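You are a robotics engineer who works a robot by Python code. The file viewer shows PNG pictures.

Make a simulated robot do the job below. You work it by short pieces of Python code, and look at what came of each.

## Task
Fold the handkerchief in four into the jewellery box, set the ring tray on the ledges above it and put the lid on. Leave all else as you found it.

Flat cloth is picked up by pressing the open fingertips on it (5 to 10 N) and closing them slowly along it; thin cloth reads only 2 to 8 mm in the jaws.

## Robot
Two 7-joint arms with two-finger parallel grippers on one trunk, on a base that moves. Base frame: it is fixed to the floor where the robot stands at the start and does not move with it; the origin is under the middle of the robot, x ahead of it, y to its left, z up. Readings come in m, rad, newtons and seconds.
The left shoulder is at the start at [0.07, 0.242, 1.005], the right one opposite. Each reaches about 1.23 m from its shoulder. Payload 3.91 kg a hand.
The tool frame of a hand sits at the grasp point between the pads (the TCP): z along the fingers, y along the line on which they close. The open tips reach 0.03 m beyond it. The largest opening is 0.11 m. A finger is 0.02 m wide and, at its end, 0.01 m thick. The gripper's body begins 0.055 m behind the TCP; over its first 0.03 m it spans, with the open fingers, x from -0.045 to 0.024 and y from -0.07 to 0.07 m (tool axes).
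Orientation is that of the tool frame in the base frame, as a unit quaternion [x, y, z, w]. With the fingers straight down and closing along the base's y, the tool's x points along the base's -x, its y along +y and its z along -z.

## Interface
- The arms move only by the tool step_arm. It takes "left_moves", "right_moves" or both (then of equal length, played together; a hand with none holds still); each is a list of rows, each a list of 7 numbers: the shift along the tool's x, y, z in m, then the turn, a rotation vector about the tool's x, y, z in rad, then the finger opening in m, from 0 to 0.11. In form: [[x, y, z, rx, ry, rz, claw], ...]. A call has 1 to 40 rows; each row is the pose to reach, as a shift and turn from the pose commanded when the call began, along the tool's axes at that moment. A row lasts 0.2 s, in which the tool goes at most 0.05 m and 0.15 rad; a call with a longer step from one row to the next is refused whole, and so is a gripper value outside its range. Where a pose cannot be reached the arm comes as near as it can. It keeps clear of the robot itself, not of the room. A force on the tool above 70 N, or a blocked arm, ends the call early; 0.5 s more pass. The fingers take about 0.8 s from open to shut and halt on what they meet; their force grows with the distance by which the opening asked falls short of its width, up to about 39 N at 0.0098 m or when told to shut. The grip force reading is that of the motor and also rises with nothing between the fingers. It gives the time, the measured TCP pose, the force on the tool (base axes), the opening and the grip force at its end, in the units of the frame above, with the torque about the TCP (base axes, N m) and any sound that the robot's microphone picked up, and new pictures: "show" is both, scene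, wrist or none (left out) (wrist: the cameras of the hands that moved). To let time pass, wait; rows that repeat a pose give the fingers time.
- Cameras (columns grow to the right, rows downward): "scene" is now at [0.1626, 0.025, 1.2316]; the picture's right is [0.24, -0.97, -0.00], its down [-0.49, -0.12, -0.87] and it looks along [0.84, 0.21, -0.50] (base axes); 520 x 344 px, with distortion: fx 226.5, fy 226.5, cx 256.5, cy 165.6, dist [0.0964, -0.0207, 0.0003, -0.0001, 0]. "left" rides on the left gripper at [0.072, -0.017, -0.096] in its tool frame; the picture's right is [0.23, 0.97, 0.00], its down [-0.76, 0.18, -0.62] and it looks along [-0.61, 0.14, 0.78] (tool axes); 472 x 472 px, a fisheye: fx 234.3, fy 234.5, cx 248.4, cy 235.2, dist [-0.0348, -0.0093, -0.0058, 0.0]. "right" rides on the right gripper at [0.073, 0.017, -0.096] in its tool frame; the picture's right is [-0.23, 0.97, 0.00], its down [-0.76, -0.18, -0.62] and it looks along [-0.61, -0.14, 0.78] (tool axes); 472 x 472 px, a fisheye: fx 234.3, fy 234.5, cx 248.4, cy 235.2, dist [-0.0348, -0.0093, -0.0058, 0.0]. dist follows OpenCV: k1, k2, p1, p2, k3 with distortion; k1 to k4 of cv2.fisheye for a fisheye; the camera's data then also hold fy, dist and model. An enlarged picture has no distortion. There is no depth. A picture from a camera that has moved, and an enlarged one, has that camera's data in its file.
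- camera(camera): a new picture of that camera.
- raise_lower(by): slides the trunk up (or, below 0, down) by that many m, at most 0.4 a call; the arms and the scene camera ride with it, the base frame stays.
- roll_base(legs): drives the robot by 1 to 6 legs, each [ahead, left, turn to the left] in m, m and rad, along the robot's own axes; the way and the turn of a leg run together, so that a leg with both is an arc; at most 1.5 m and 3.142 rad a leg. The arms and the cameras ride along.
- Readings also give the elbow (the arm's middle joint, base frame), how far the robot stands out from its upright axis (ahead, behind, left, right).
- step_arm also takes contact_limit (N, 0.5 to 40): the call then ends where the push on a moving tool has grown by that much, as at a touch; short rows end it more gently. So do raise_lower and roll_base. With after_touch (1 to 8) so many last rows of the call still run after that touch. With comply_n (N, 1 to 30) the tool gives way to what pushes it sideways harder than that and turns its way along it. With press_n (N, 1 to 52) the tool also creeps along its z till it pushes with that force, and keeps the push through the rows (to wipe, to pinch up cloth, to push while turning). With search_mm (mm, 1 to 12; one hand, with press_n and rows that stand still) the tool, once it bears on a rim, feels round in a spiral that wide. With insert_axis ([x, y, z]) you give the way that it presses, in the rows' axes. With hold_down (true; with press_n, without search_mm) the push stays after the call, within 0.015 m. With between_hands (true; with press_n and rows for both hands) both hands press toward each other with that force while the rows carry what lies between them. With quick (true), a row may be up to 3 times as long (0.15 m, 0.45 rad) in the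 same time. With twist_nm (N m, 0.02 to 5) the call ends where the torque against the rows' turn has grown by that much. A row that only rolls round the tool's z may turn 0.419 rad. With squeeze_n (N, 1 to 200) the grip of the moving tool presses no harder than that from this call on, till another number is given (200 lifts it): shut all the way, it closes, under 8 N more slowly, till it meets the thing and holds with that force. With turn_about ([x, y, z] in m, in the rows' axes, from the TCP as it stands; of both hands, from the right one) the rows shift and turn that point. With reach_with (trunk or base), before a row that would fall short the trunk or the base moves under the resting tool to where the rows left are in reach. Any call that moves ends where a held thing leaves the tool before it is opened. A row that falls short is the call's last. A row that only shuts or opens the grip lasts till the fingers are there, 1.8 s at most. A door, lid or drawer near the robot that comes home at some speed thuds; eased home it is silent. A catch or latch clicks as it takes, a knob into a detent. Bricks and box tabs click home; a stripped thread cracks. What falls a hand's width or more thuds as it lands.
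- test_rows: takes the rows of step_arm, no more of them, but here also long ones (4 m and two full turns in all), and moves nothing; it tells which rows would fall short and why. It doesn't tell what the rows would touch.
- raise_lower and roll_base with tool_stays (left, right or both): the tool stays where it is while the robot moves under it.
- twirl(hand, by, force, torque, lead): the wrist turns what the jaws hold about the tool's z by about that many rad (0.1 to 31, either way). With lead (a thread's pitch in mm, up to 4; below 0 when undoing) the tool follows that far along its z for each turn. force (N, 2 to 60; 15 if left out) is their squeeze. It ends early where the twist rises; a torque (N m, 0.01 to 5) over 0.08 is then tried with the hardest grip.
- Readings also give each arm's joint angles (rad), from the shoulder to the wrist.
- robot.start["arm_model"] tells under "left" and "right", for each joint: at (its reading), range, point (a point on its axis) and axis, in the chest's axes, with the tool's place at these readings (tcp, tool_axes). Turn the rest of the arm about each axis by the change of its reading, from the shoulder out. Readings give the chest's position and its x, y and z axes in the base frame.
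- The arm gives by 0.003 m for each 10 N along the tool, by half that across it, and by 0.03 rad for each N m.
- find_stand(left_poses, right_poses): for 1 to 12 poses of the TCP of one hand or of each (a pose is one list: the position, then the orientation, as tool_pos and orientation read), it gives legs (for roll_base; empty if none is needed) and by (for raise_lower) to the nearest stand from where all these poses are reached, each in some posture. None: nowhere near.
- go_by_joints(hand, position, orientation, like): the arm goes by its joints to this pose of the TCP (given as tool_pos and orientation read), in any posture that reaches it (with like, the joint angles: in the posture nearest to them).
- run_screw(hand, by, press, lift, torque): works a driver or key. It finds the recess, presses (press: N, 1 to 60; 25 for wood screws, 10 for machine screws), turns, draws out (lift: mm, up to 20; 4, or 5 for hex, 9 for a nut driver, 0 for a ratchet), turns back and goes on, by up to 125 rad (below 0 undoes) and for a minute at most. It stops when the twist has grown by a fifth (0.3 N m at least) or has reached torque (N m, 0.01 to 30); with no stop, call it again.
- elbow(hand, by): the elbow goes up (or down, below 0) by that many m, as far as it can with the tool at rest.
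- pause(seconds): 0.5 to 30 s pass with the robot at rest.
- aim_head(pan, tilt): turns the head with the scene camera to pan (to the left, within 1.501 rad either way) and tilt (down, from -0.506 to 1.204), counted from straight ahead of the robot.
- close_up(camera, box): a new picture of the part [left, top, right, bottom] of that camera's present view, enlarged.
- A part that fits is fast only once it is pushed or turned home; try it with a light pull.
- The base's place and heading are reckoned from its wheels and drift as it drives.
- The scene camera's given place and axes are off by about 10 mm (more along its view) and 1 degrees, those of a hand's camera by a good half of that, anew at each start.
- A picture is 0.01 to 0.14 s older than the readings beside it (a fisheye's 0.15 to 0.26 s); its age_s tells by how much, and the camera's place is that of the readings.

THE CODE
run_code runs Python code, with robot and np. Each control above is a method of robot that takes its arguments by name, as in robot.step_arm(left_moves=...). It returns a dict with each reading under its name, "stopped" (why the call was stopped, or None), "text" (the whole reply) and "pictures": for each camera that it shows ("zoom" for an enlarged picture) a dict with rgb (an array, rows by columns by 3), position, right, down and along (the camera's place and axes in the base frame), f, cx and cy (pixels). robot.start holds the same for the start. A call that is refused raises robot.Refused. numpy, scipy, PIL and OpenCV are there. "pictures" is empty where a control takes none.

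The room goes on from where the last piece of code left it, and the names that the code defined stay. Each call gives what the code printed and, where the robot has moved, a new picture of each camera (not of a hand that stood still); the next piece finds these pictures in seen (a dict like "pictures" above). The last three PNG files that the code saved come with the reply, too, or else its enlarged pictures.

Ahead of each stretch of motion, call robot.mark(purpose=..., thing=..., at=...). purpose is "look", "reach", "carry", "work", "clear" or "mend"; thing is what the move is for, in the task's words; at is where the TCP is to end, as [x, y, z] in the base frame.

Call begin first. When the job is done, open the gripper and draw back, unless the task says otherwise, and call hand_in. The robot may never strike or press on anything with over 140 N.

Request:
begin()

```text
The code runs in /workdir/runs/start0.
time: 0.0
left_tool_pos: [0.8398, 0.3396, 0.9911]
left_orientation: [0.0, 1.0, 0.001, 0.0]
left_wrist_force: [-0.2, -0.5, 1.1]
left_moment: [0.04, 0.01, 0.01]
left_opening: 0.1103
left_gripper_force: 0.1
left_joint angles: [1.449, 0.808, -1.031, 1.578, 1.473, -2.014, 0.724]
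left_elbow: [0.4678, 0.611, 0.9755]
right_tool_pos: [0.6859, -0.3352, 0.9804]
right_orientation: [-0.001, 1.0, 0.0, -0.001]
right_wrist_force: [0.1, -0.4, 0.0]
right_moment: [0.01, 0.03, 0.02]
right_opening: 0.1099
right_gripper_force: 0.1
right_joint angles: [1.363, 0.998, -0.958, 1.976, 1.634, -2.012, 0.955]
right_elbow: [0.3851, -0.681, 0.9602]
trunk travel left (down, up): [-0.45, 0.49]
robot x, y, heading: [0.0031, 0.0006, 0.003]
stands out: [0.906, 0.27, 0.709, 0.778]
chest position: [0.0102, 0.0001, 1.0042]
chest axes: [[1.0, 0.0, -0.0097], [0.0, 1.0, 0.0003], [0.0097, -0.0003, 1.0]]
head pan, tilt: [0.248, 0.515]
at 0 s; pictures: scene, right, left
```

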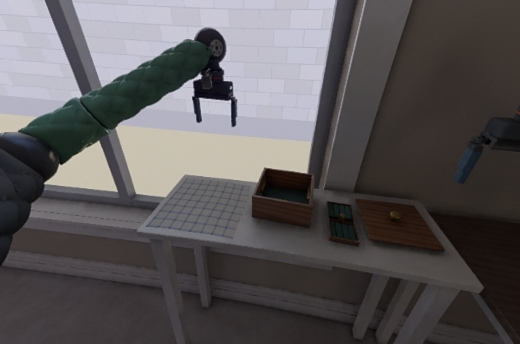

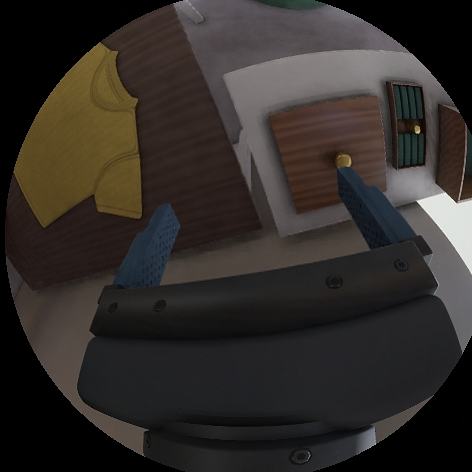

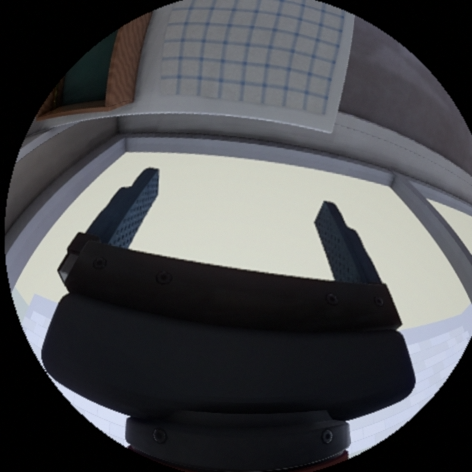

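```python
import numpy as np, cv2
from PIL import Image
print(robot.start.keys())
for k,v in robot.start['pictures'].items():
    print(k,{a:(b if a!='rgb' else b.shape) for a,b in v.items()})
print(robot.start['arm_model'])
r1=robot.close_up(camera='scene',box=[130,150,330,282])
r2=robot.close_up(camera='scene',box=[240,150,360,260])
r3=robot.close_up(camera='scene',box=[310,170,470,276])
for r in (r1,r2,r3):
    print({a:(b if a!='rgb' else b.shape) for a,b in r['pictures']['zoom'].items()})
print(r1['text'])
```

```text
dict_keys(['stopped', 'text', 'time', 'left_tool_pos', 'left_orientation', 'left_wrist_force', 'left_moment', 'left_opening', 'left_gripper_force', 'left_joint angles', 'left_elbow', 'right_tool_pos', 'right_orientation', 'right_wrist_force', 'right_moment', 'right_opening', 'right_gripper_force', 'right_joint angles', 'right_elbow', 'trunk travel left (down, up)', 'robot x, y, heading', 'stands out', 'chest position', 'chest axes', 'head pan, tilt', 'pictures', 'arm_model'])
scene {'position': array([0.1626, 0.025 , 1.2316]), 'right': array([ 0.2445, -0.9696, -0.0027]), 'down': array([-0.4855, -0.12  , -0.8659]), 'along': array([ 0.8393,  0.213 , -0.5001]), 'f': 226.5, 'cx': 256.5, 'cy': 165.6, 'fy': 226.5, 'dist': array([ 0.0964, -0.0207,  0.0003, -0.0001,  0.    ]), 'model': 'radial', 'age_s': 0.039, 'rgb': (344, 520, 3)}
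right {'position': array([ 0.6129, -0.3193,  1.076 ]), 'right': array([ 0.2281,  0.9737, -0.0014]), 'down': array([ 0.7618, -0.1775,  0.6231]), 'along': array([ 0.6064, -0.1431, -0.7821]), 'f': 234.3, 'cx': 248.4, 'cy': 235.2, 'fy': 234.5, 'dist': array([-0.0348, -0.0093, -0.0058,  0.    ]), 'model': 'fisheye', 'age_s': 0.192, 'rgb': (472, 472, 3)}
left {'position': array([0.7662, 0.3224, 1.0868]), 'right': array([-2.256e-01,  9.742e-01,  8.000e-04]), 'down': array([0.7636, 0.1763, 0.6212]), 'along': array([ 0.6051,  0.1408, -0.7837]), 'f': 234.3, 'cx': 248.4, 'cy': 235.2, 'fy': 234.5, 'dist': array([-0.0348, -0.0093, -0.0058,  0.    ]), 'model': 'fisheye', 'age_s': 0.196, 'rgb': (472, 472, 3)}
{'left': {'at': [1.44845, 0.80721, -1.03149, 1.5783, 1.47323, -2.01446, 0.72414], 'range': [[-1.15192, 2.96706], [-0.40143, 2.56563], [-2.56563, 2.56563], [0.03491, 2.51327], [-2.86234, 2.86234], [-2.00713, 2.00713], [-3.00197, 3.00197]], 'point': [[0.0603, 0.1562, 0.0013], [0.0603, 0.2428, 0.0013], [0.1717, 0.36, -0.0114], [0.4569, 0.6115, -0.0246], [0.5893, 0.5425, 0.0432], [0.8163, 0.3393, 0.193], [0.8173, 0.3394, 0.138]], 'axis': [[0.0, -1.0, 0.0003], [0.1125, 0.0003, 0.9937], [-0.6871, -0.7224, 0.078], [0.2722, -0.3554, -0.8942], [-0.6685, 0.5985, -0.4414], [-0.6623, -0.7491, -0.0127], [-0.0186, -0.0006, 0.9998]], 'slides': [False, False, False, False, False, False, False], 'tcp': [0.8198, 0.3394, 0.003], 'tool_axes': [[-0.9998, 0.0, -0.0186], [-0.0001, 1.0, 0.0006], [0.0186, 0.0006, -0.9998]]}, 'right': {'at': [1.3631, 0.99903, -0.95819, 1.97589, 1.6331, -2.01149, 0.95504], 'range': [[-1.15192, 2.96706], [-0.40143, 2.56563], [-2.56563, 2.56563], [0.03491, 2.51327], [-2.86234, 2.86234], [-2.00713, 2.00713], [-3.00197, 3.00197]], 'point': [[0.0603, -0.1555, 0.0014], [0.0603, -0.2422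, 0.0014], [0.1463, -0.3786, -0.0158], [0.3764, -0.6805, -0.0401], [0.4883, -0.5848, 0.0321], [0.663, -0.3341, 0.1799], [0.664, -0.3341, 0.1249]], 'axis': [[0.0, -1.0, 0.0003], [-0.1967, -0.0003, -0.9805], [0.5305, -0.841, -0.1062], [-0.3131, -0.3108, 0.8974], [0.5148, 0.7385, 0.4354], [0.816, -0.5778, 0.0152], [0.018, -0.0008, -0.9998]], 'slides': [False, False, False, False, False, False, False], 'tcp': [0.6665, -0.3342, -0.0101], 'tool_axes': [[-0.9998, 0.0004, -0.018], [0.0004, 1.0, -0.0008], [0.018, -0.0008, -0.9998]]}}
{'position': array([0.1626, 0.025 , 1.2316]), 'right': array([ 0.2445, -0.9696, -0.0027]), 'down': array([-0.4855, -0.12  , -0.8659]), 'along': array([ 0.8393,  0.213 , -0.5001]), 'f': 601.4, 'cx': 326.7, 'cy': 43.1, 'age_s': 0.039, 'rgb': (347, 520, 3)}
{'position': array([0.1626, 0.025 , 1.2316]), 'right': array([ 0.2445, -0.9696, -0.0027]), 'down': array([-0.4855, -0.12  , -0.8659]), 'along': array([ 0.8393,  0.213 , -0.5001]), 'f': 723.9, 'cx': 123.8, 'cy': 49.7, 'age_s': 0.039, 'rgb': (347, 520, 3)}
{'position': array([0.1626, 0.025 , 1.2316]), 'right': array([ 0.2445, -0.9696, -0.0027]), 'down': array([-0.4855, -0.12  , -0.8659]), 'along': array([ 0.8393,  0.213 , -0.5001]), 'f': 758.3, 'cx': -163.8, 'cy': -13.7, 'age_s': 0.039, 'rgb': (347, 520, 3)}
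2.66 times; it has an f, cx and cy of its own
at 0 s; pictures: 002_zoom.png, 003_zoom.png, 004_zoom.png
```

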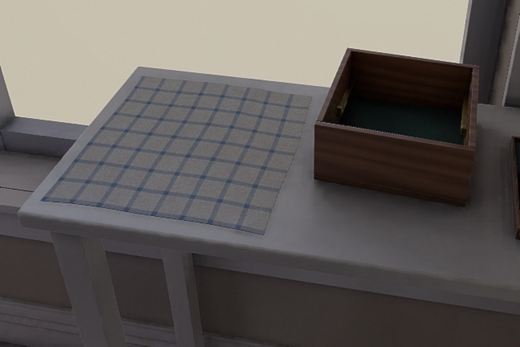

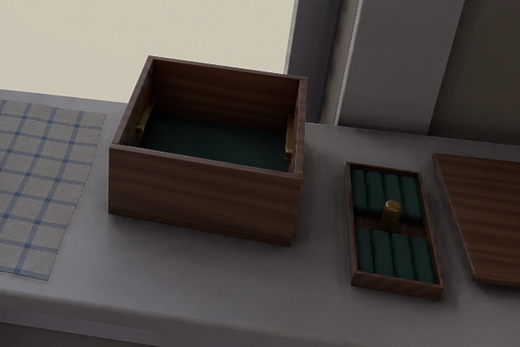

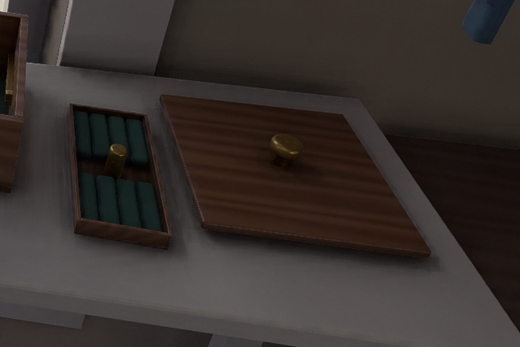

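```python
Z={}
Z['s_cloth']=r1['pictures']['zoom'];Z['s_box']=r2['pictures']['zoom'];Z['s_lid']=r3['pictures']['zoom']
S0=robot.start['pictures']
def zoom(cam,box,name,save=True,scale=2):
    p=robot.close_up(camera=cam,box=box)['pictures']['zoom']; Z[name]=p
    if save:
        im=Image.fromarray(p['rgb']); im=im.resize((im.width*scale,im.height*scale),Image.LANCZOS); im.save(name+'.png')
    print(name,p['rgb'].shape,p['f'],p['cx'],p['cy'])
    return p
zoom('left',[140,0,370,150],'l_cloth')
zoom('left',[20,0,180,140],'l_box')
zoom('right',[255,65,472,235],'r_lid')
```

```text
l_cloth (472, 472, 3) 110.0 235.8 235.8
l_box (472, 472, 3) 259.1 555.5 555.5
r_lid (472, 472, 3) 220.2 -0.3 472.0
at 0 s; pictures: l_cloth.png, l_box.png, r_lid.png
```

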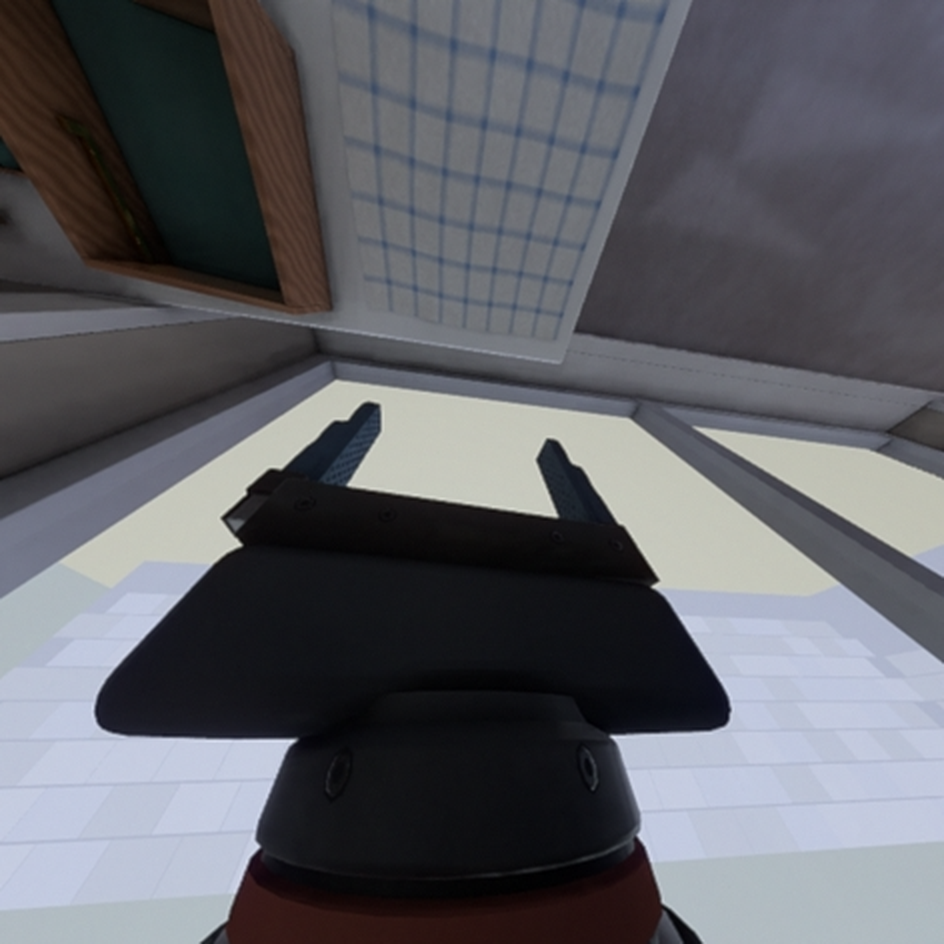

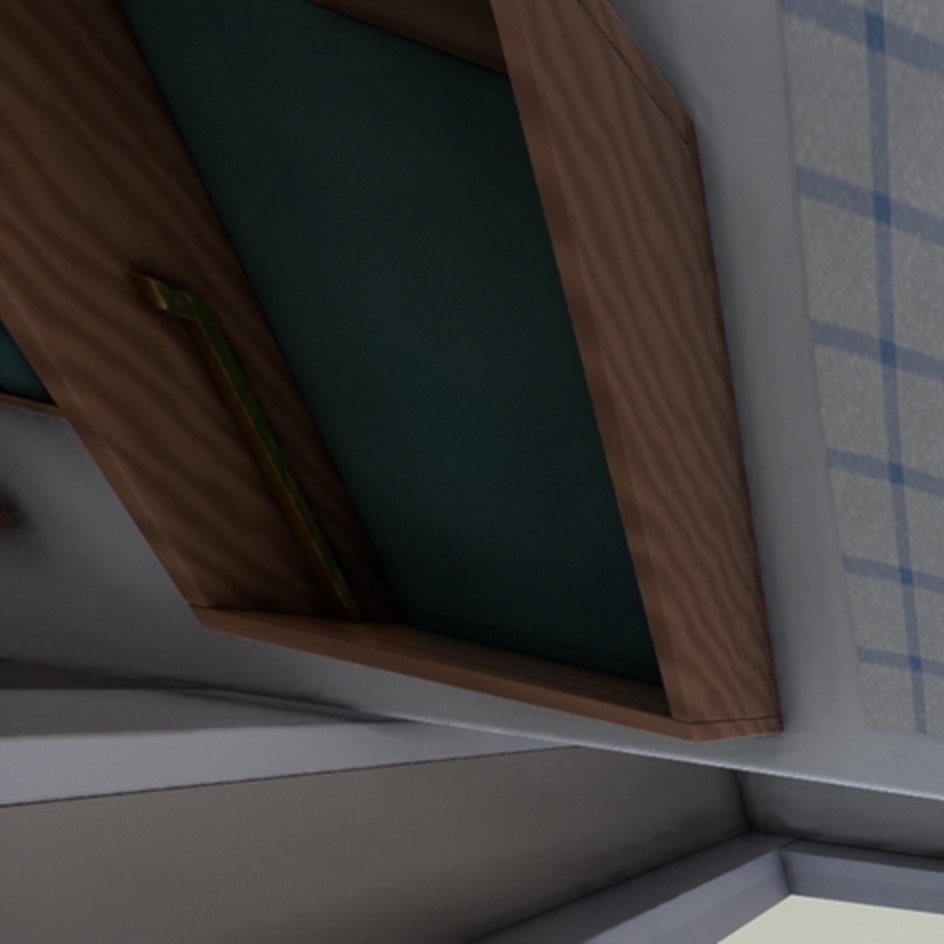

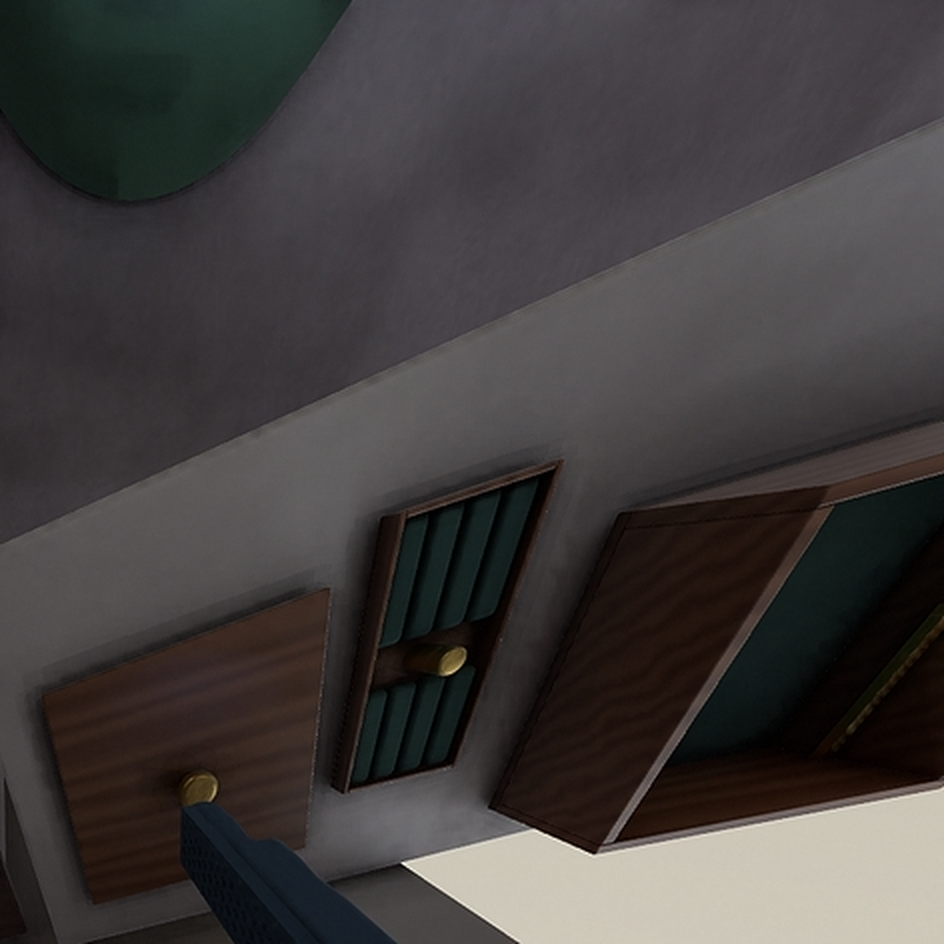

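```python
from scipy.spatial.transform import Rotation as Rot
def ray(p,u,v):
    f=p['f'];fy=p.get('fy',f)
    m=p.get('model')
    if m is None: x,y=(u-p['cx'])/f,(v-p['cy'])/fy; d=np.array([x,y,1.])
    else:
        K=np.array([[f,0,p['cx']],[0,fy,p['cy']],[0,0,1.]])
        pt=np.array([[[u,v]]],float)
        if m=='fisheye': x,y=cv2.fisheye.undistortPoints(pt,K,np.array(p['dist'],float))[0,0]
        else: x,y=cv2.undistortPoints(pt,K,np.array(p['dist'],float))[0,0]
        d=np.array([x,y,1.])
    R=np.array([p['right'],p['down'],p['along']]).T
    d=R@d; return np.array(p['position'],float), d/np.linalg.norm(d)
def proj(p,P):
    R=np.array([p['right'],p['down'],p['along']])
    c=(np.atleast_2d(P)-p['position'])@R.T
    f=p['f'];fy=p.get('fy',f);m=p.get('model')
    if m is None: return np.c_[c[:,0]/c[:,2]*f+p['cx'],c[:,1]/c[:,2]*fy+p['cy']]
    K=np.array([[f,0,p['cx']],[0,fy,p['cy']],[0,0,1.]])
    if m=='fisheye':
        rr=np.hypot(c[:,0],c[:,1]);th=np.arctan2(rr,c[:,2]);k=p['dist']
        td=th*(1+k[0]*th**2+k[1]*th**4+k[2]*th**6+k[3]*th**8)
        return np.c_[f*td*c[:,0]/rr+p['cx'],fy*td*c[:,1]/rr+p['cy']]
    return cv2.projectPoints(c,np.zeros(3),np.zeros(3),K,np.array(p['dist'],float))[0][:,0]
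def tri(*obs):
    A=np.zeros((3,3));b=np.zeros(3);rs=[ray(*o) for o in obs]
    for o,d in rs:
        M=np.eye(3)-np.outer(d,d);A+=M;b+=M@o
    P=np.linalg.solve(A,b)
    return P,[round(float(np.linalg.norm(np.cross(P-o,d))),4) for o,d in rs]
def onz(p,u,v,z):
    o,d=ray(p,u,v);return o+d*(z-o[2])/d[2]
np.set_printoptions(precision=4,suppress=True,linewidth=160)
def h(u,v,s=2): return ((u+.5)/s-.5,(v+.5)/s-.5)
R_=Z['r_lid'];L_=Z['l_box'];LC=Z['l_cloth']
print('lid knob',tri((Z['s_lid'],286,141),(R_,*h(199,787))))
print('tray post',tri((Z['s_lid'],118,149),(R_,*h(453,660))))
print('lid near right',tri((Z['s_lid'],431,252),(R_,*h(43,696))))
print('lid near left',tri((Z['s_lid'],203,224),(R_,*h(329,589))))
print('lid far left',tri((Z['s_lid'],160,96),(R_,*h(304,849))))
print('lid far right',tri((Z['s_lid'],343,115),(R_,*h(92,903))))
print('box near right bot',tri((Z['s_box'],292,245),(R_,*h(618,513))))
print('box near right top',tri((Z['s_box'],303,175),(R_,*h(826,487))))
print('box far right top',tri((Z['s_box'],307,77),(R_,*h(597,853)),(L_,*h(202,625))))
print('box far left top',tri((Z['s_box'],149,56),(L_,*h(693,740))))
print('box near left bot',tri((Z['s_box'],108,212),(L_,*h(695,125))))
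print('cloth far left',tri((Z['s_cloth'],142,76),(LC,*h(556,341))))
print('cloth far right',tri((Z['s_cloth'],312,96),(LC,*h(366,309))))
```

```text
lid knob (array([ 0.7317, -0.2214,  0.7979]), [0.0024, 0.0024])
tray post (array([ 0.696 , -0.0858,  0.7897]), [0.0015, 0.0015])
lid near right (array([ 0.6626, -0.3099,  0.7686]), [0.0063, 0.0063])
lid near left (array([ 0.6488, -0.149 ,  0.7691]), [0.0038, 0.0038])
lid far left (array([ 0.8076, -0.1343,  0.7724]), [0.0032, 0.0032])
lid far right (array([ 0.8169, -0.2946,  0.7747]), [0.0047, 0.0047])
box near right bot (array([ 0.6535, -0.0036,  0.7607]), [0.0002, 0.0002])
box near right top (array([ 0.6548, -0.0048,  0.8368]), [0.0019, 0.0019])
box far right top (array([0.8164, 0.0004, 0.8347]), [0.0032, 0.0035, 0.0028])
box far left top (array([0.8157, 0.1642, 0.8373]), [0.0015, 0.0015])
box near left bot (array([0.655 , 0.1633, 0.762 ]), [0.0025, 0.0025])
cloth far left (array([0.781 , 0.4399, 0.7733]), [0.0069, 0.0069])
cloth far right (array([0.8031, 0.2061, 0.7664]), [0.0022, 0.0022])
at 0 s; pictures: none, as the robot has not moved
```

```python
zt=0.762
for n,uv in dict(FL=(142,76),FR=(312,96),NR=(265,235),NL=(42,199)).items(): print(n,onz(Z['s_cloth'],*uv,zt))
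for n,uv in dict(FL=(556,341),FR=(366,309)).items(): print(n,onz(LC,*h(*uv),zt))
for n,uv in dict(FL=(138,67),NL=(17,212),N=(500,297)).items(): print('table',n,onz(Z['s_cloth'],*uv,zt))
zoom('scene',[245,160,325,230],'s_box2')
zoom('scene',[135,165,260,245],'s_cloth2')
zoom('scene',[315,190,385,252],'s_tray2')
```

```text
FL [0.7963 0.4582 0.762 ]
FR [0.807  0.2093 0.762 ]
NR [0.5615 0.1909 0.762 ]
NL [0.5507 0.4411 0.762 ]
FL [0.7842 0.4371 0.762 ]
FR [0.8048 0.2024 0.762 ]
table FL [0.8167 0.4759 0.762 ]
table NL [0.5279 0.4545 0.762 ]
table N [ 0.5446 -0.0384  0.762 ]
s_box2 (347, 520, 3) 1130.2 119.1 27.7
s_cloth2 (347, 520, 3) 965.4 505.0 7.4
s_tray2 (347, 520, 3) 1286.4 -257.9 -134.8
at 0 s; pictures: s_box2.png, s_cloth2.png, s_tray2.png
```

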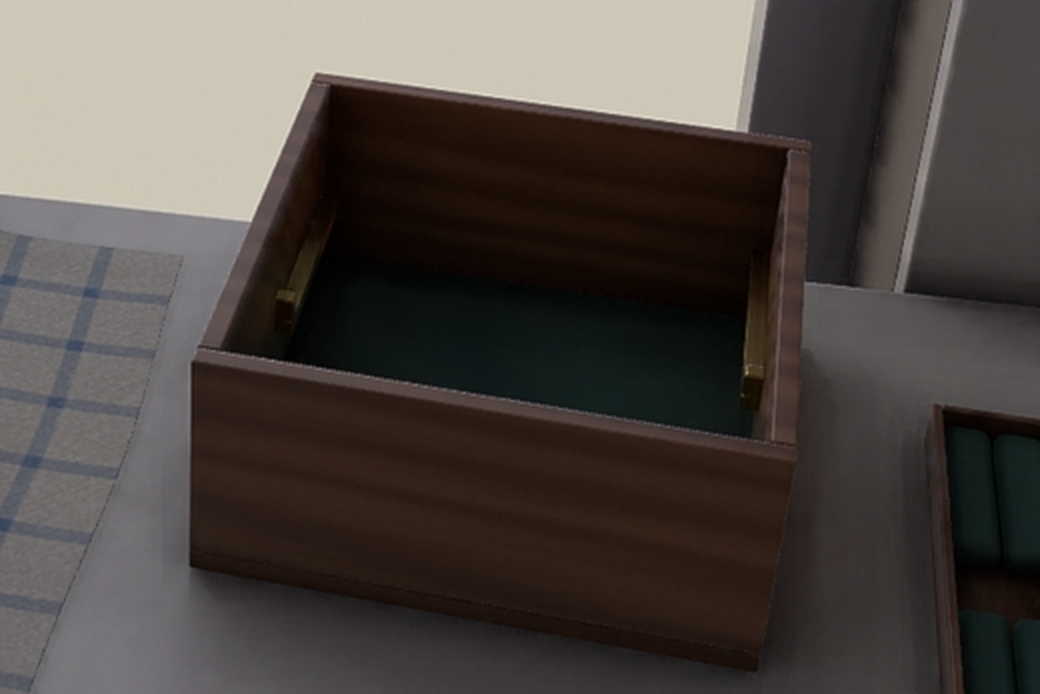

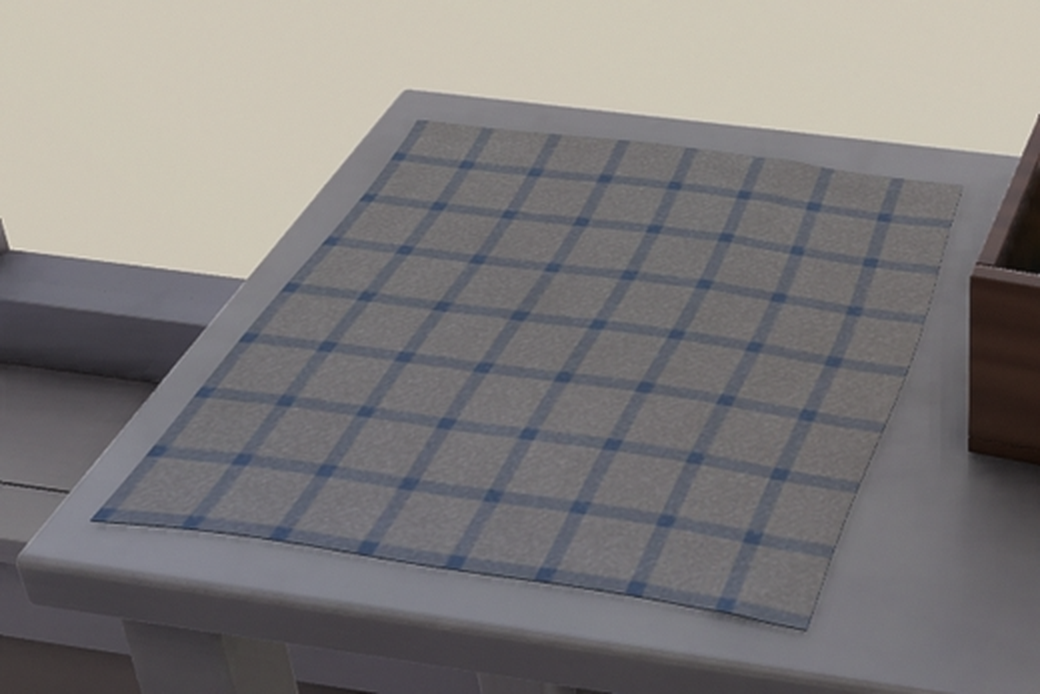

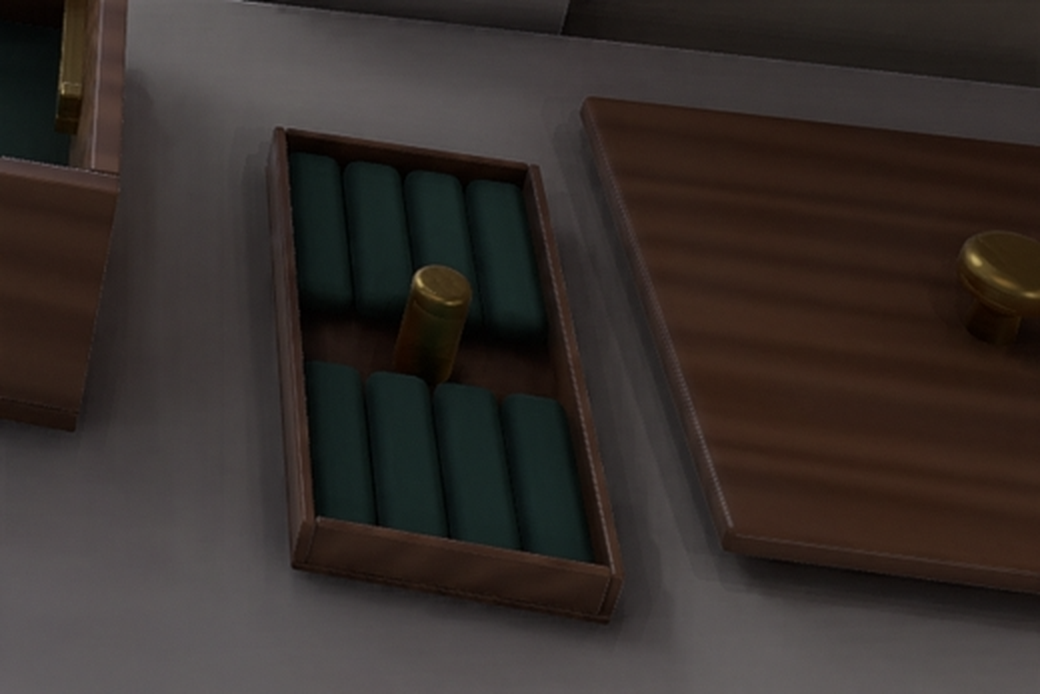

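```python
def bearing_x(o1,o2):
    (a,da),(b,db)=ray(*o1),ray(*o2)
    t=np.linalg.solve(np.array([da[:2],-db[:2]]).T,(b-a)[:2]);return a[:2]+t[0]*da[:2]
print('glass edge',bearing_x((Z['s_box'],292,50),(L_,*h(680,940))))
for uv in [(100,797),(100,731),(100,690)]:
    print('casing',uv,bearing_x((Z['s_box'],350,50),(L_,*h(*uv))),bearing_x((Z['s_box'],447,50),(L_,*h(*uv))))
B=Z['s_box2']
for n,uv in dict(NLt=(192,361),NRt=(796,461),FRt=(811,142),FLt=(315,72),NLi=(220,349),NRi=(770,441),FRi=(788,151),FLi=(329,84)).items(): print(n,onz(B,*h(*uv),0.837))
for n,uv in dict(NLb=(191,567),NRb=(757,670)).items(): print(n,onz(B,*h(*uv),0.762))
T=Z['s_tray2']
for n,uv in dict(FL=(275,127),FR=(540,166),NR=(623,576),NL=(301,522)).items(): print('tray',n,onz(T,*h(*uv),0.777))
for n,uv in dict(NR=(609,621),NL=(293,567)).items(): print('trayb',n,onz(T,*h(*uv),0.762))
zoom('scene',[135,205,205,245],'c1')
zoom('scene',[190,170,260,215],'c2')
zoom('left',[200,20,300,100],'c3')
```

```text
glass edge [0.9952 0.0135]
casing (100, 797) [ 0.8809 -0.0456] [ 0.9131 -0.1491]
casing (100, 731) [ 0.8601 -0.0436] [ 0.8855 -0.1427]
casing (100, 690) [ 0.8475 -0.0423] [ 0.869  -0.1388]
NLt [0.6543 0.1637 0.837 ]
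NRt [ 0.6514 -0.0036  0.837 ]
FRt [ 0.8152 -0.0024  0.837 ]
FLt [0.8204 0.1648 0.837 ]
NLi [0.6616 0.1574 0.837 ]
NRi [0.6581 0.0035 0.837 ]
FRi [0.8078 0.0047 0.837 ]
FLi [0.8136 0.1584 0.837 ]
NLb [0.6515 0.1642 0.762 ]
NRb [ 0.6497 -0.0018  0.762 ]
tray FL [ 0.7644 -0.0491  0.777 ]
tray FR [ 0.7645 -0.1189  0.777 ]
tray NR [ 0.6185 -0.1228  0.777 ]
tray NL [ 0.6174 -0.0529  0.777 ]
trayb NR [ 0.6189 -0.1229  0.762 ]
trayb NL [ 0.6178 -0.0534  0.762 ]
c1 (347, 520, 3) 1743.2 910.1 -275.1
c2 (347, 520, 3) 1695.2 493.7 -27.2
c3 (472, 472, 3) 570.6 229.1 849.0
at 0 s; pictures: c1.png, c2.png, c3.png
```

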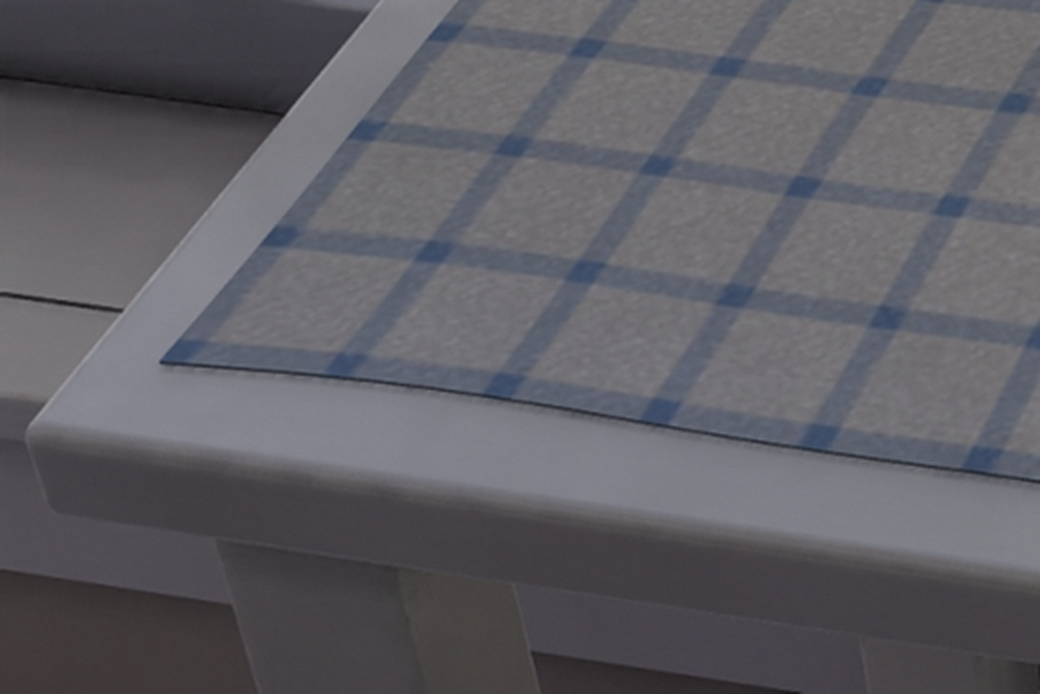

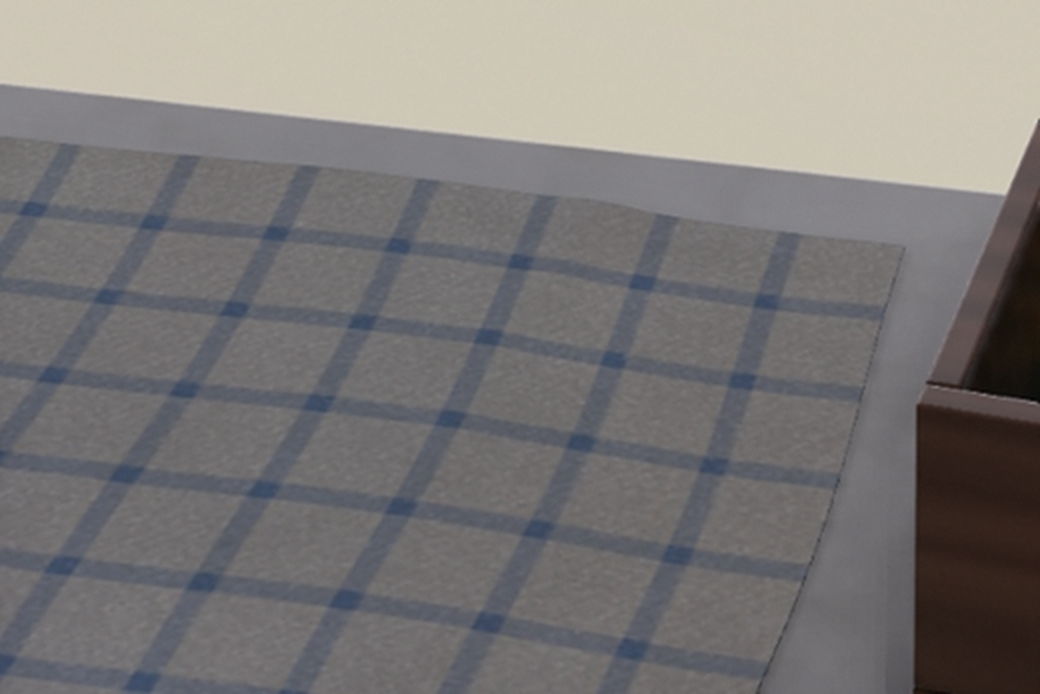

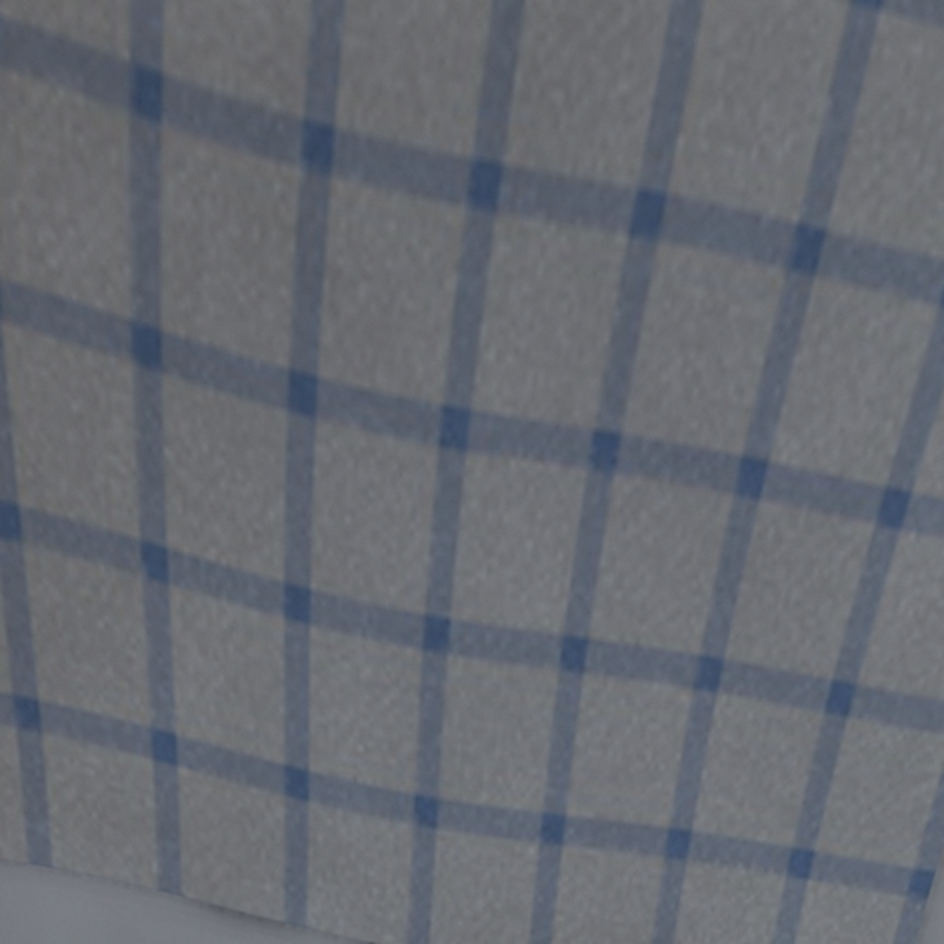

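```python
from scipy.interpolate import PchipInterpolator, CubicSpline
from scipy.spatial.transform import Slerp
DOWN=Rot.from_quat([0,1,0,0])
def ori(yaw,tilt=(0,0,0)): return Rot.from_rotvec(np.radians(tilt))*Rot.from_euler('z',yaw,degrees=True)*DOWN
last=robot.start
CMD={s:[np.array(last[s+'_tool_pos']),DOWN,0.11] for s in('left','right')}
def meas(s,r=None):
    r=r or last; return np.array(r[s+'_tool_pos']),Rot.from_quat(r[s+'_orientation'])
def sync(s,rot=False):
    p,R=meas(s);CMD[s][0]=p
    if rot: CMD[s][1]=R
def path(s,wps,n,ease=True):
    """wps: list of (pos,Rot or None,opening or None); smooth path from the commanded pose"""
    P=[CMD[s][0]];Rs=[CMD[s][1]];O=[CMD[s][2]]
    for p,R,o in wps: P.append(np.array(p,float));Rs.append(R if R is not None else Rs[-1]);O.append(o if o is not None else O[-1])
    P=np.array(P);d=[max(np.linalg.norm(P[i+1]-P[i]),(Rs[i].inv()*Rs[i+1]).magnitude()/3,1e-4) for i in range(len(P)-1)]
    t=np.r_[0,np.cumsum(d)];t/=t[-1]
    u=np.arange(1,n+1)/n
    if ease: u=0.35*u+0.65*(3*u**2-2*u**3)
    u=np.clip(u,0,1)
    pp=PchipInterpolator(t,P)(u);rr=Slerp(t,Rot.concatenate(Rs))(u);oo=np.interp(u,t,O)
    return [(pp[i],rr[i],float(oo[i])) for i in range(n)]
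def rows(s,poses):
    p0,R0,_=CMD[s]
    return [[*map(float,R0.inv().apply(p-p0)),*map(float,(R0.inv()*R).as_rotvec()),float(np.clip(o,0,0.11))] for p,R,o in poses]
def brief(r):
    print('t',r['time'],'stopped',r['stopped'])
    for s in('left','right'):
        p,R=meas(s,r);print(s,p,'err',p-CMD[s][0],'rot',(R*CMD[s][1].inv()).as_rotvec(),'F',r[s+'_wrist_force'],'open',r[s+'_opening'],'gf',r[s+'_gripper_force'],'q',r[s+'_joint angles'])
def go(left=None,right=None,**kw):
    global last
    a={}
    if left: a['left_moves']=rows('left',left)
    if right: a['right_moves']=rows('right',right)
    r=robot.step_arm(**a,**kw);last=r
    for s,ps in(('left',left),('right',right)):
        if ps:
            CMD[s]=[np.array(ps[-1][0]),ps[-1][1],ps[-1][2]]
            if r['stopped'] or 'press_n' in kw: sync(s)
    brief(r);return r
def test(left=None,right=None):
    a={}
    if left: a['left_moves']=rows('left',left)
    if right: a['right_moves']=rows('right',right)
    print(robot.test_rows(**a)['text'])
yw=3.5
RL=ori(-90+yw);RR=ori(90+yw)
print(RL.as_matrix(),RR.as_matrix())
pl=path('left',[((0.671,0.425,0.862),RL,0.04)],20)
pr=path('right',[((0.683,0.10,0.945),ori(75),0.06),((0.683,0.217,0.862),RR,0.04)],20)
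test(pl,pr)
T35=(0,-35,0)
seqL=pl+[((0.671,0.425,0.792),RL,.04),((0.75,0.43,0.92),RL,0),((0.59,0.42,0.80),ori(-90+yw,T35),0)]
seqR=pr+[((0.683,0.217,0.792),RR,.04),((0.762,0.222,0.92),RR,0),((0.602,0.212,0.80),ori(90+yw,T35),0)]
print(ori(-90,T35).apply([0,0,1]))
test(seqL,seqR)
```

```text
[[-0.061   0.9981  0.    ]
 [ 0.9981  0.061   0.    ]
 [ 0.      0.     -1.    ]] [[ 0.061  -0.9981  0.    ]
 [-0.9981 -0.061   0.    ]
 [-0.      0.     -1.    ]]
every row is in reach
[ 0.5736  0.     -0.8192]
every row is in reach
at 0 s; pictures: scene
```

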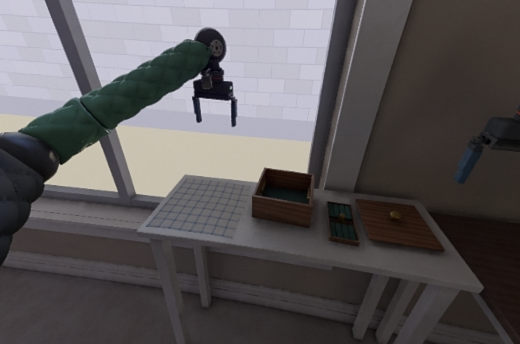

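```python
def zat(cam,P,half,name,save=True,scale=2,full=None):
    p=full or robot.camera(camera=cam)['pictures'][cam]
    u,v=proj(p,np.array(P,float))[0];H,W=p['rgb'].shape[:2]
    hx=half;hy=half*H/W
    u=np.clip(u,hx,W-hx);v=np.clip(v,hy,H-hy)
    return zoom(cam,[int(u-hx),int(v-hy),int(u+hx),int(v+hy)],name,save,scale)
zat('right',(0.69,-0.086,0.775),45,'r0_tray',False)
zat('right',(0.735,-0.22,0.775),70,'r0_lid',False)
zat('right',(0.735,0.03,0.80),45,'r0_box',False)
robot.mark(purpose='reach',thing='handkerchief',at=[0.671,0.425,0.862])
r=go(pl,pr,show='both')
```

```text
r0_tray (472, 472, 3) 260.7 -87.2 558.9
r0_lid (472, 472, 3) 472.9 -37.8 487.1
r0_box (472, 472, 3) 240.7 -44.3 515.9
t 5.6 stopped None
left [0.6684 0.4248 0.8629] err [-0.0026 -0.0002  0.0009] rot [-0.0028 -0.0001 -0.0017] F [-0.3, -0.3, -0.4] open 0.04 gf 0.0 q [1.447, 1.236, -1.314, 2.019, 1.585, -1.71, -0.735]
right [0.6798 0.2191 0.8606] err [-0.0032  0.0021 -0.0014] rot [-0.0042 -0.0015  0.0011] F [-0.9, 0.1, 0.0] open 0.0399 gf 0.0 q [1.559, 0.136, -1.463, 1.662, 1.56, -1.677, -0.108]
at 6 s; pictures: scene, right, left, 018_zoom.png, 020_zoom.png, 022_zoom.png
```

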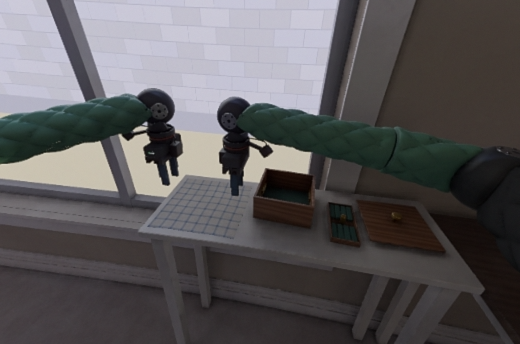

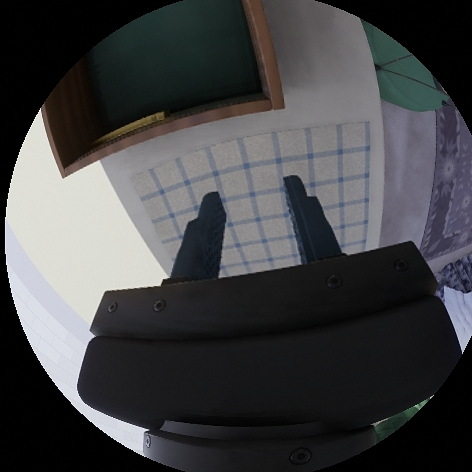

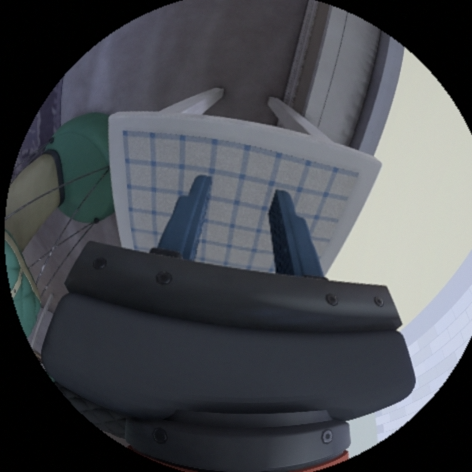

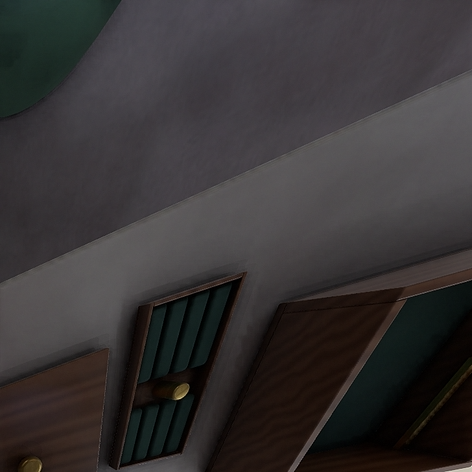

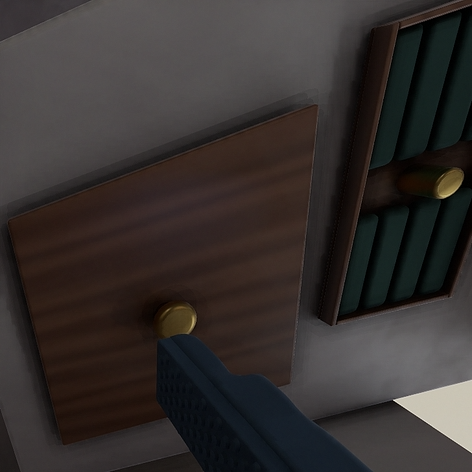

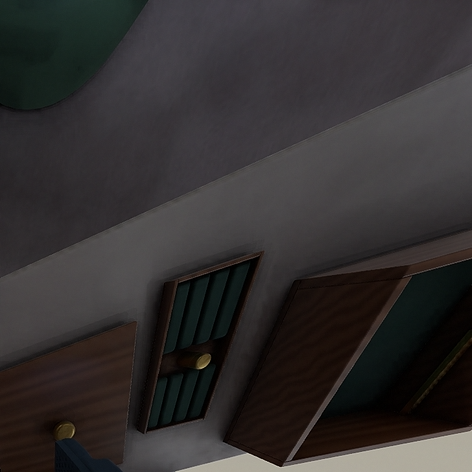

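```python
print(r['text'])
sync('left');sync('right')
def ortho(p,z,x0,x1,y0,y1,res=0.0004,grid=0.02,gain=1.0):
    xs=np.arange(x1,x0,-res);ys=np.arange(y1,y0,-res)
    X,Y=np.meshgrid(xs,ys,indexing='ij');P=np.c_[X.ravel(),Y.ravel(),np.full(X.size,z)]
    if p.get('model')=='radial':
        R=np.array([p['right'],p['down'],p['along']]);c=(P-p['position'])@R.T;x=c[:,0]/c[:,2];y=c[:,1]/c[:,2];r2=x*x+y*y;k=p['dist'];s=1+k[0]*r2+k[1]*r2*r2
        uv=np.c_[x*s*p['f']+p['cx'],y*s*p['f']+p['cy']]
    else: uv=proj(p,P)
    uv=uv.astype(np.float32)
    im=cv2.remap(p['rgb'],uv[:,0].reshape(X.shape),uv[:,1].reshape(X.shape),cv2.INTER_CUBIC)
    im=np.clip(im*gain,0,255).astype(np.uint8)
    if grid:
        for x in np.arange(np.ceil(x0/grid)*grid,x1,grid):
            i=int(round((x1-x)/res));cv2.line(im,(0,i),(12,i),(255,255,0),1);cv2.putText(im,'%.2f'%x,(14,i+4),0,0.4,(255,255,0),1)
            for y in np.arange(np.ceil(y0/grid)*grid,y1,grid): cv2.circle(im,(int(round((y1-y)/res)),i),1,(255,0,0),-1)
        for y in np.arange(np.ceil(y0/grid)*grid,y1,grid):
            j=int(round((y1-y)/res));cv2.line(im,(j,0),(j,12),(255,255,0),1);cv2.putText(im,'%.2f'%y,(j-14,24),0,0.4,(255,255,0),1)
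    return im
H1={c:robot.camera(camera=c)['pictures'][c] for c in('left','right','scene')}
zoom('left',[110,110,370,270],'l1',False);zoom('right',[120,100,380,270],'r1',False)
for n,p in(('o_l',H1['left']),('o_r',H1['right']),('o_s',Z['s_cloth'])):
    Image.fromarray(ortho(p,0.763,0.52,0.84,0.15,0.49,gain=1.3)).save(n+'.png')
```

```text
time: 5.6
left_tool_pos: [0.6684, 0.4248, 0.8629]
left_orientation: [0.686, 0.728, -0.001, 0.001]
left_wrist_force: [-0.3, -0.3, -0.4]
left_moment: [0.0, -0.02, 0.01]
left_opening: 0.04
left_gripper_force: 0.0
left_joint angles: [1.447, 1.236, -1.314, 2.019, 1.585, -1.71, -0.735]
left_elbow: [0.2811, 0.7406, 0.989]
right_tool_pos: [0.6798, 0.2191, 0.8606]
right_orientation: [0.729, -0.685, 0.002, 0.001]
right_wrist_force: [-0.9, 0.1, 0.0]
right_moment: [-0.03, 0.0, 0.02]
right_opening: 0.0399
right_gripper_force: 0.0
right_joint angles: [1.559, 0.136, -1.463, 1.662, 1.56, -1.677, -0.108]
right_elbow: [0.6115, -0.279, 1.006]
left joints allow a turn about the tool's z of: [2.269, -3.665]
right joints allow a turn about the tool's z of: [3.142, -2.793]
trunk travel left (down, up): [-0.45, 0.49]
robot x, y, heading: [0.0031, 0.0006, 0.003]
stands out: [0.738, 0.27, 0.834, 0.342]
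chest position: [0.0095, 0.0044, 1.0074]
chest axes: [[1.0, -0.0001, -0.0093], [0.0, 1.0, -0.0044], [0.0093, 0.0044, 0.9999]]
head pan, tilt: [0.248, 0.515]
l1 (472, 472, 3) 322.8 256.6 323.9
r1 (472, 472, 3) 314.6 231.9 332.1
at 6 s; pictures: o_l.png, o_r.png, o_s.png
```

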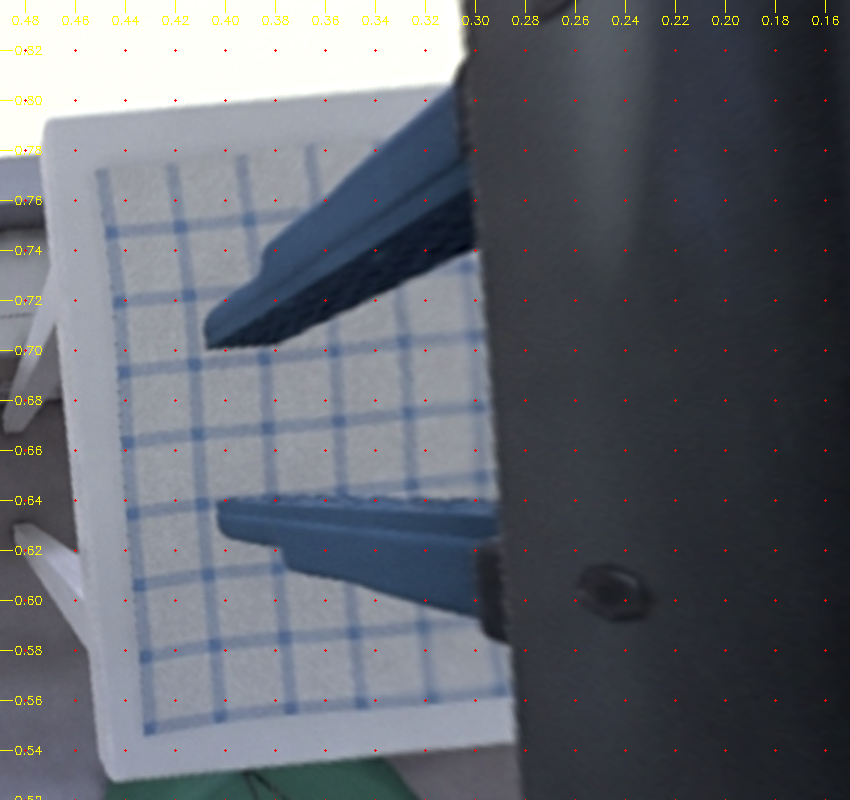

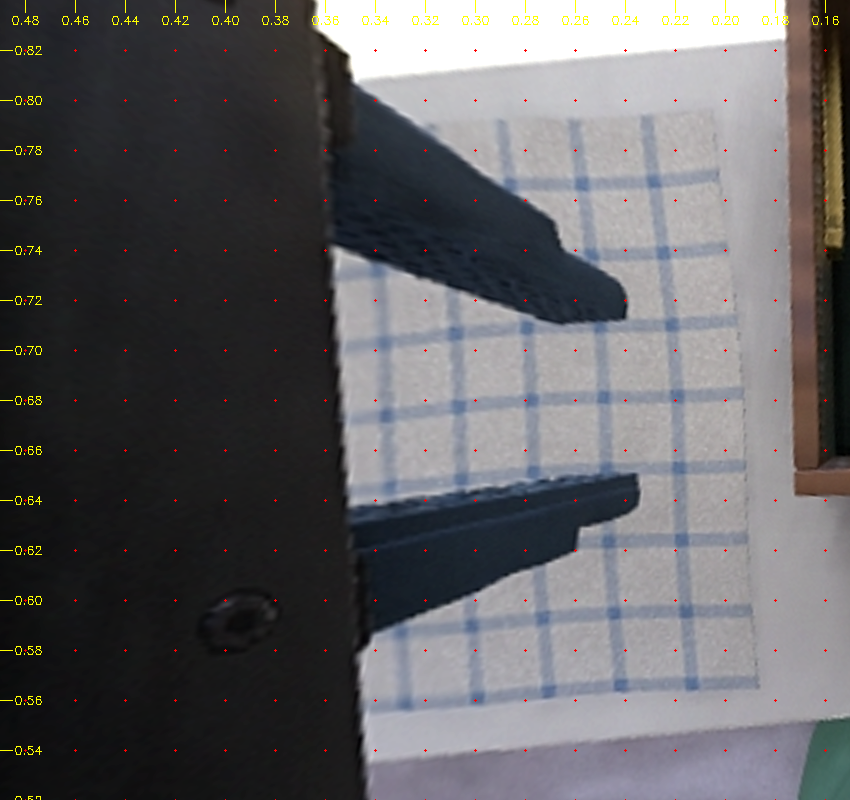

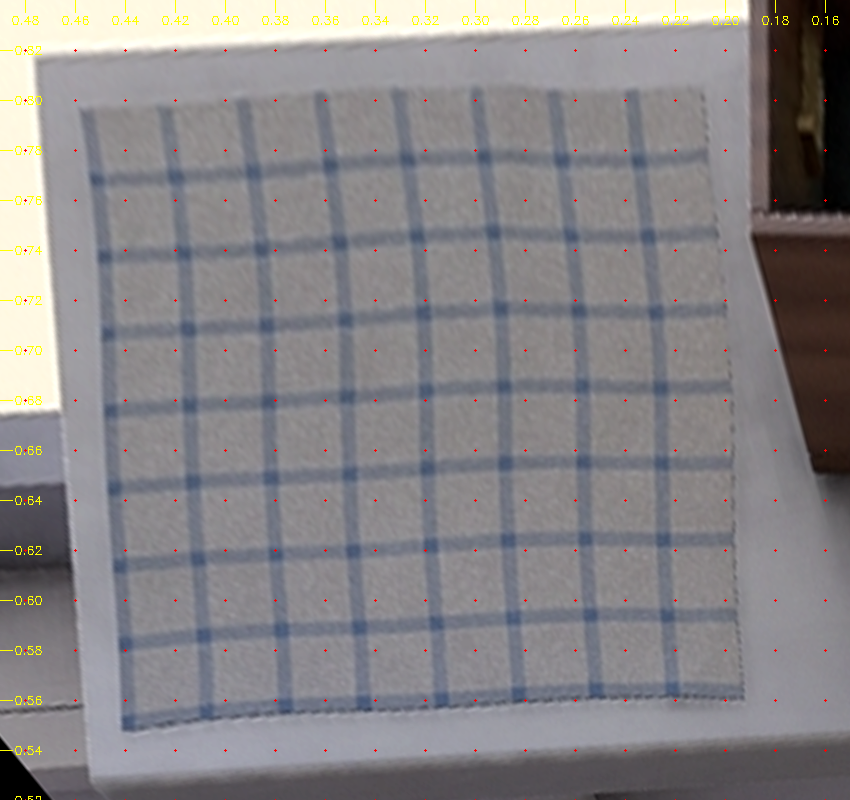

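```python
POSE1={s:meas(s) for s in('left','right')}
zoom('left',[185,150,305,270],'l1_f');zoom('right',[195,150,315,270],'r1_f');zoom('right',[40,10,300,200],'r1_box')
```

```text
l1_f (472, 472, 3) 852.3 249.9 338.0
r1_f (472, 472, 3) 851.4 208.5 338.4
r1_box (472, 472, 3) 186.6 400.1 400.1
at 6 s; pictures: l1_f.png, r1_f.png, r1_box.png
```

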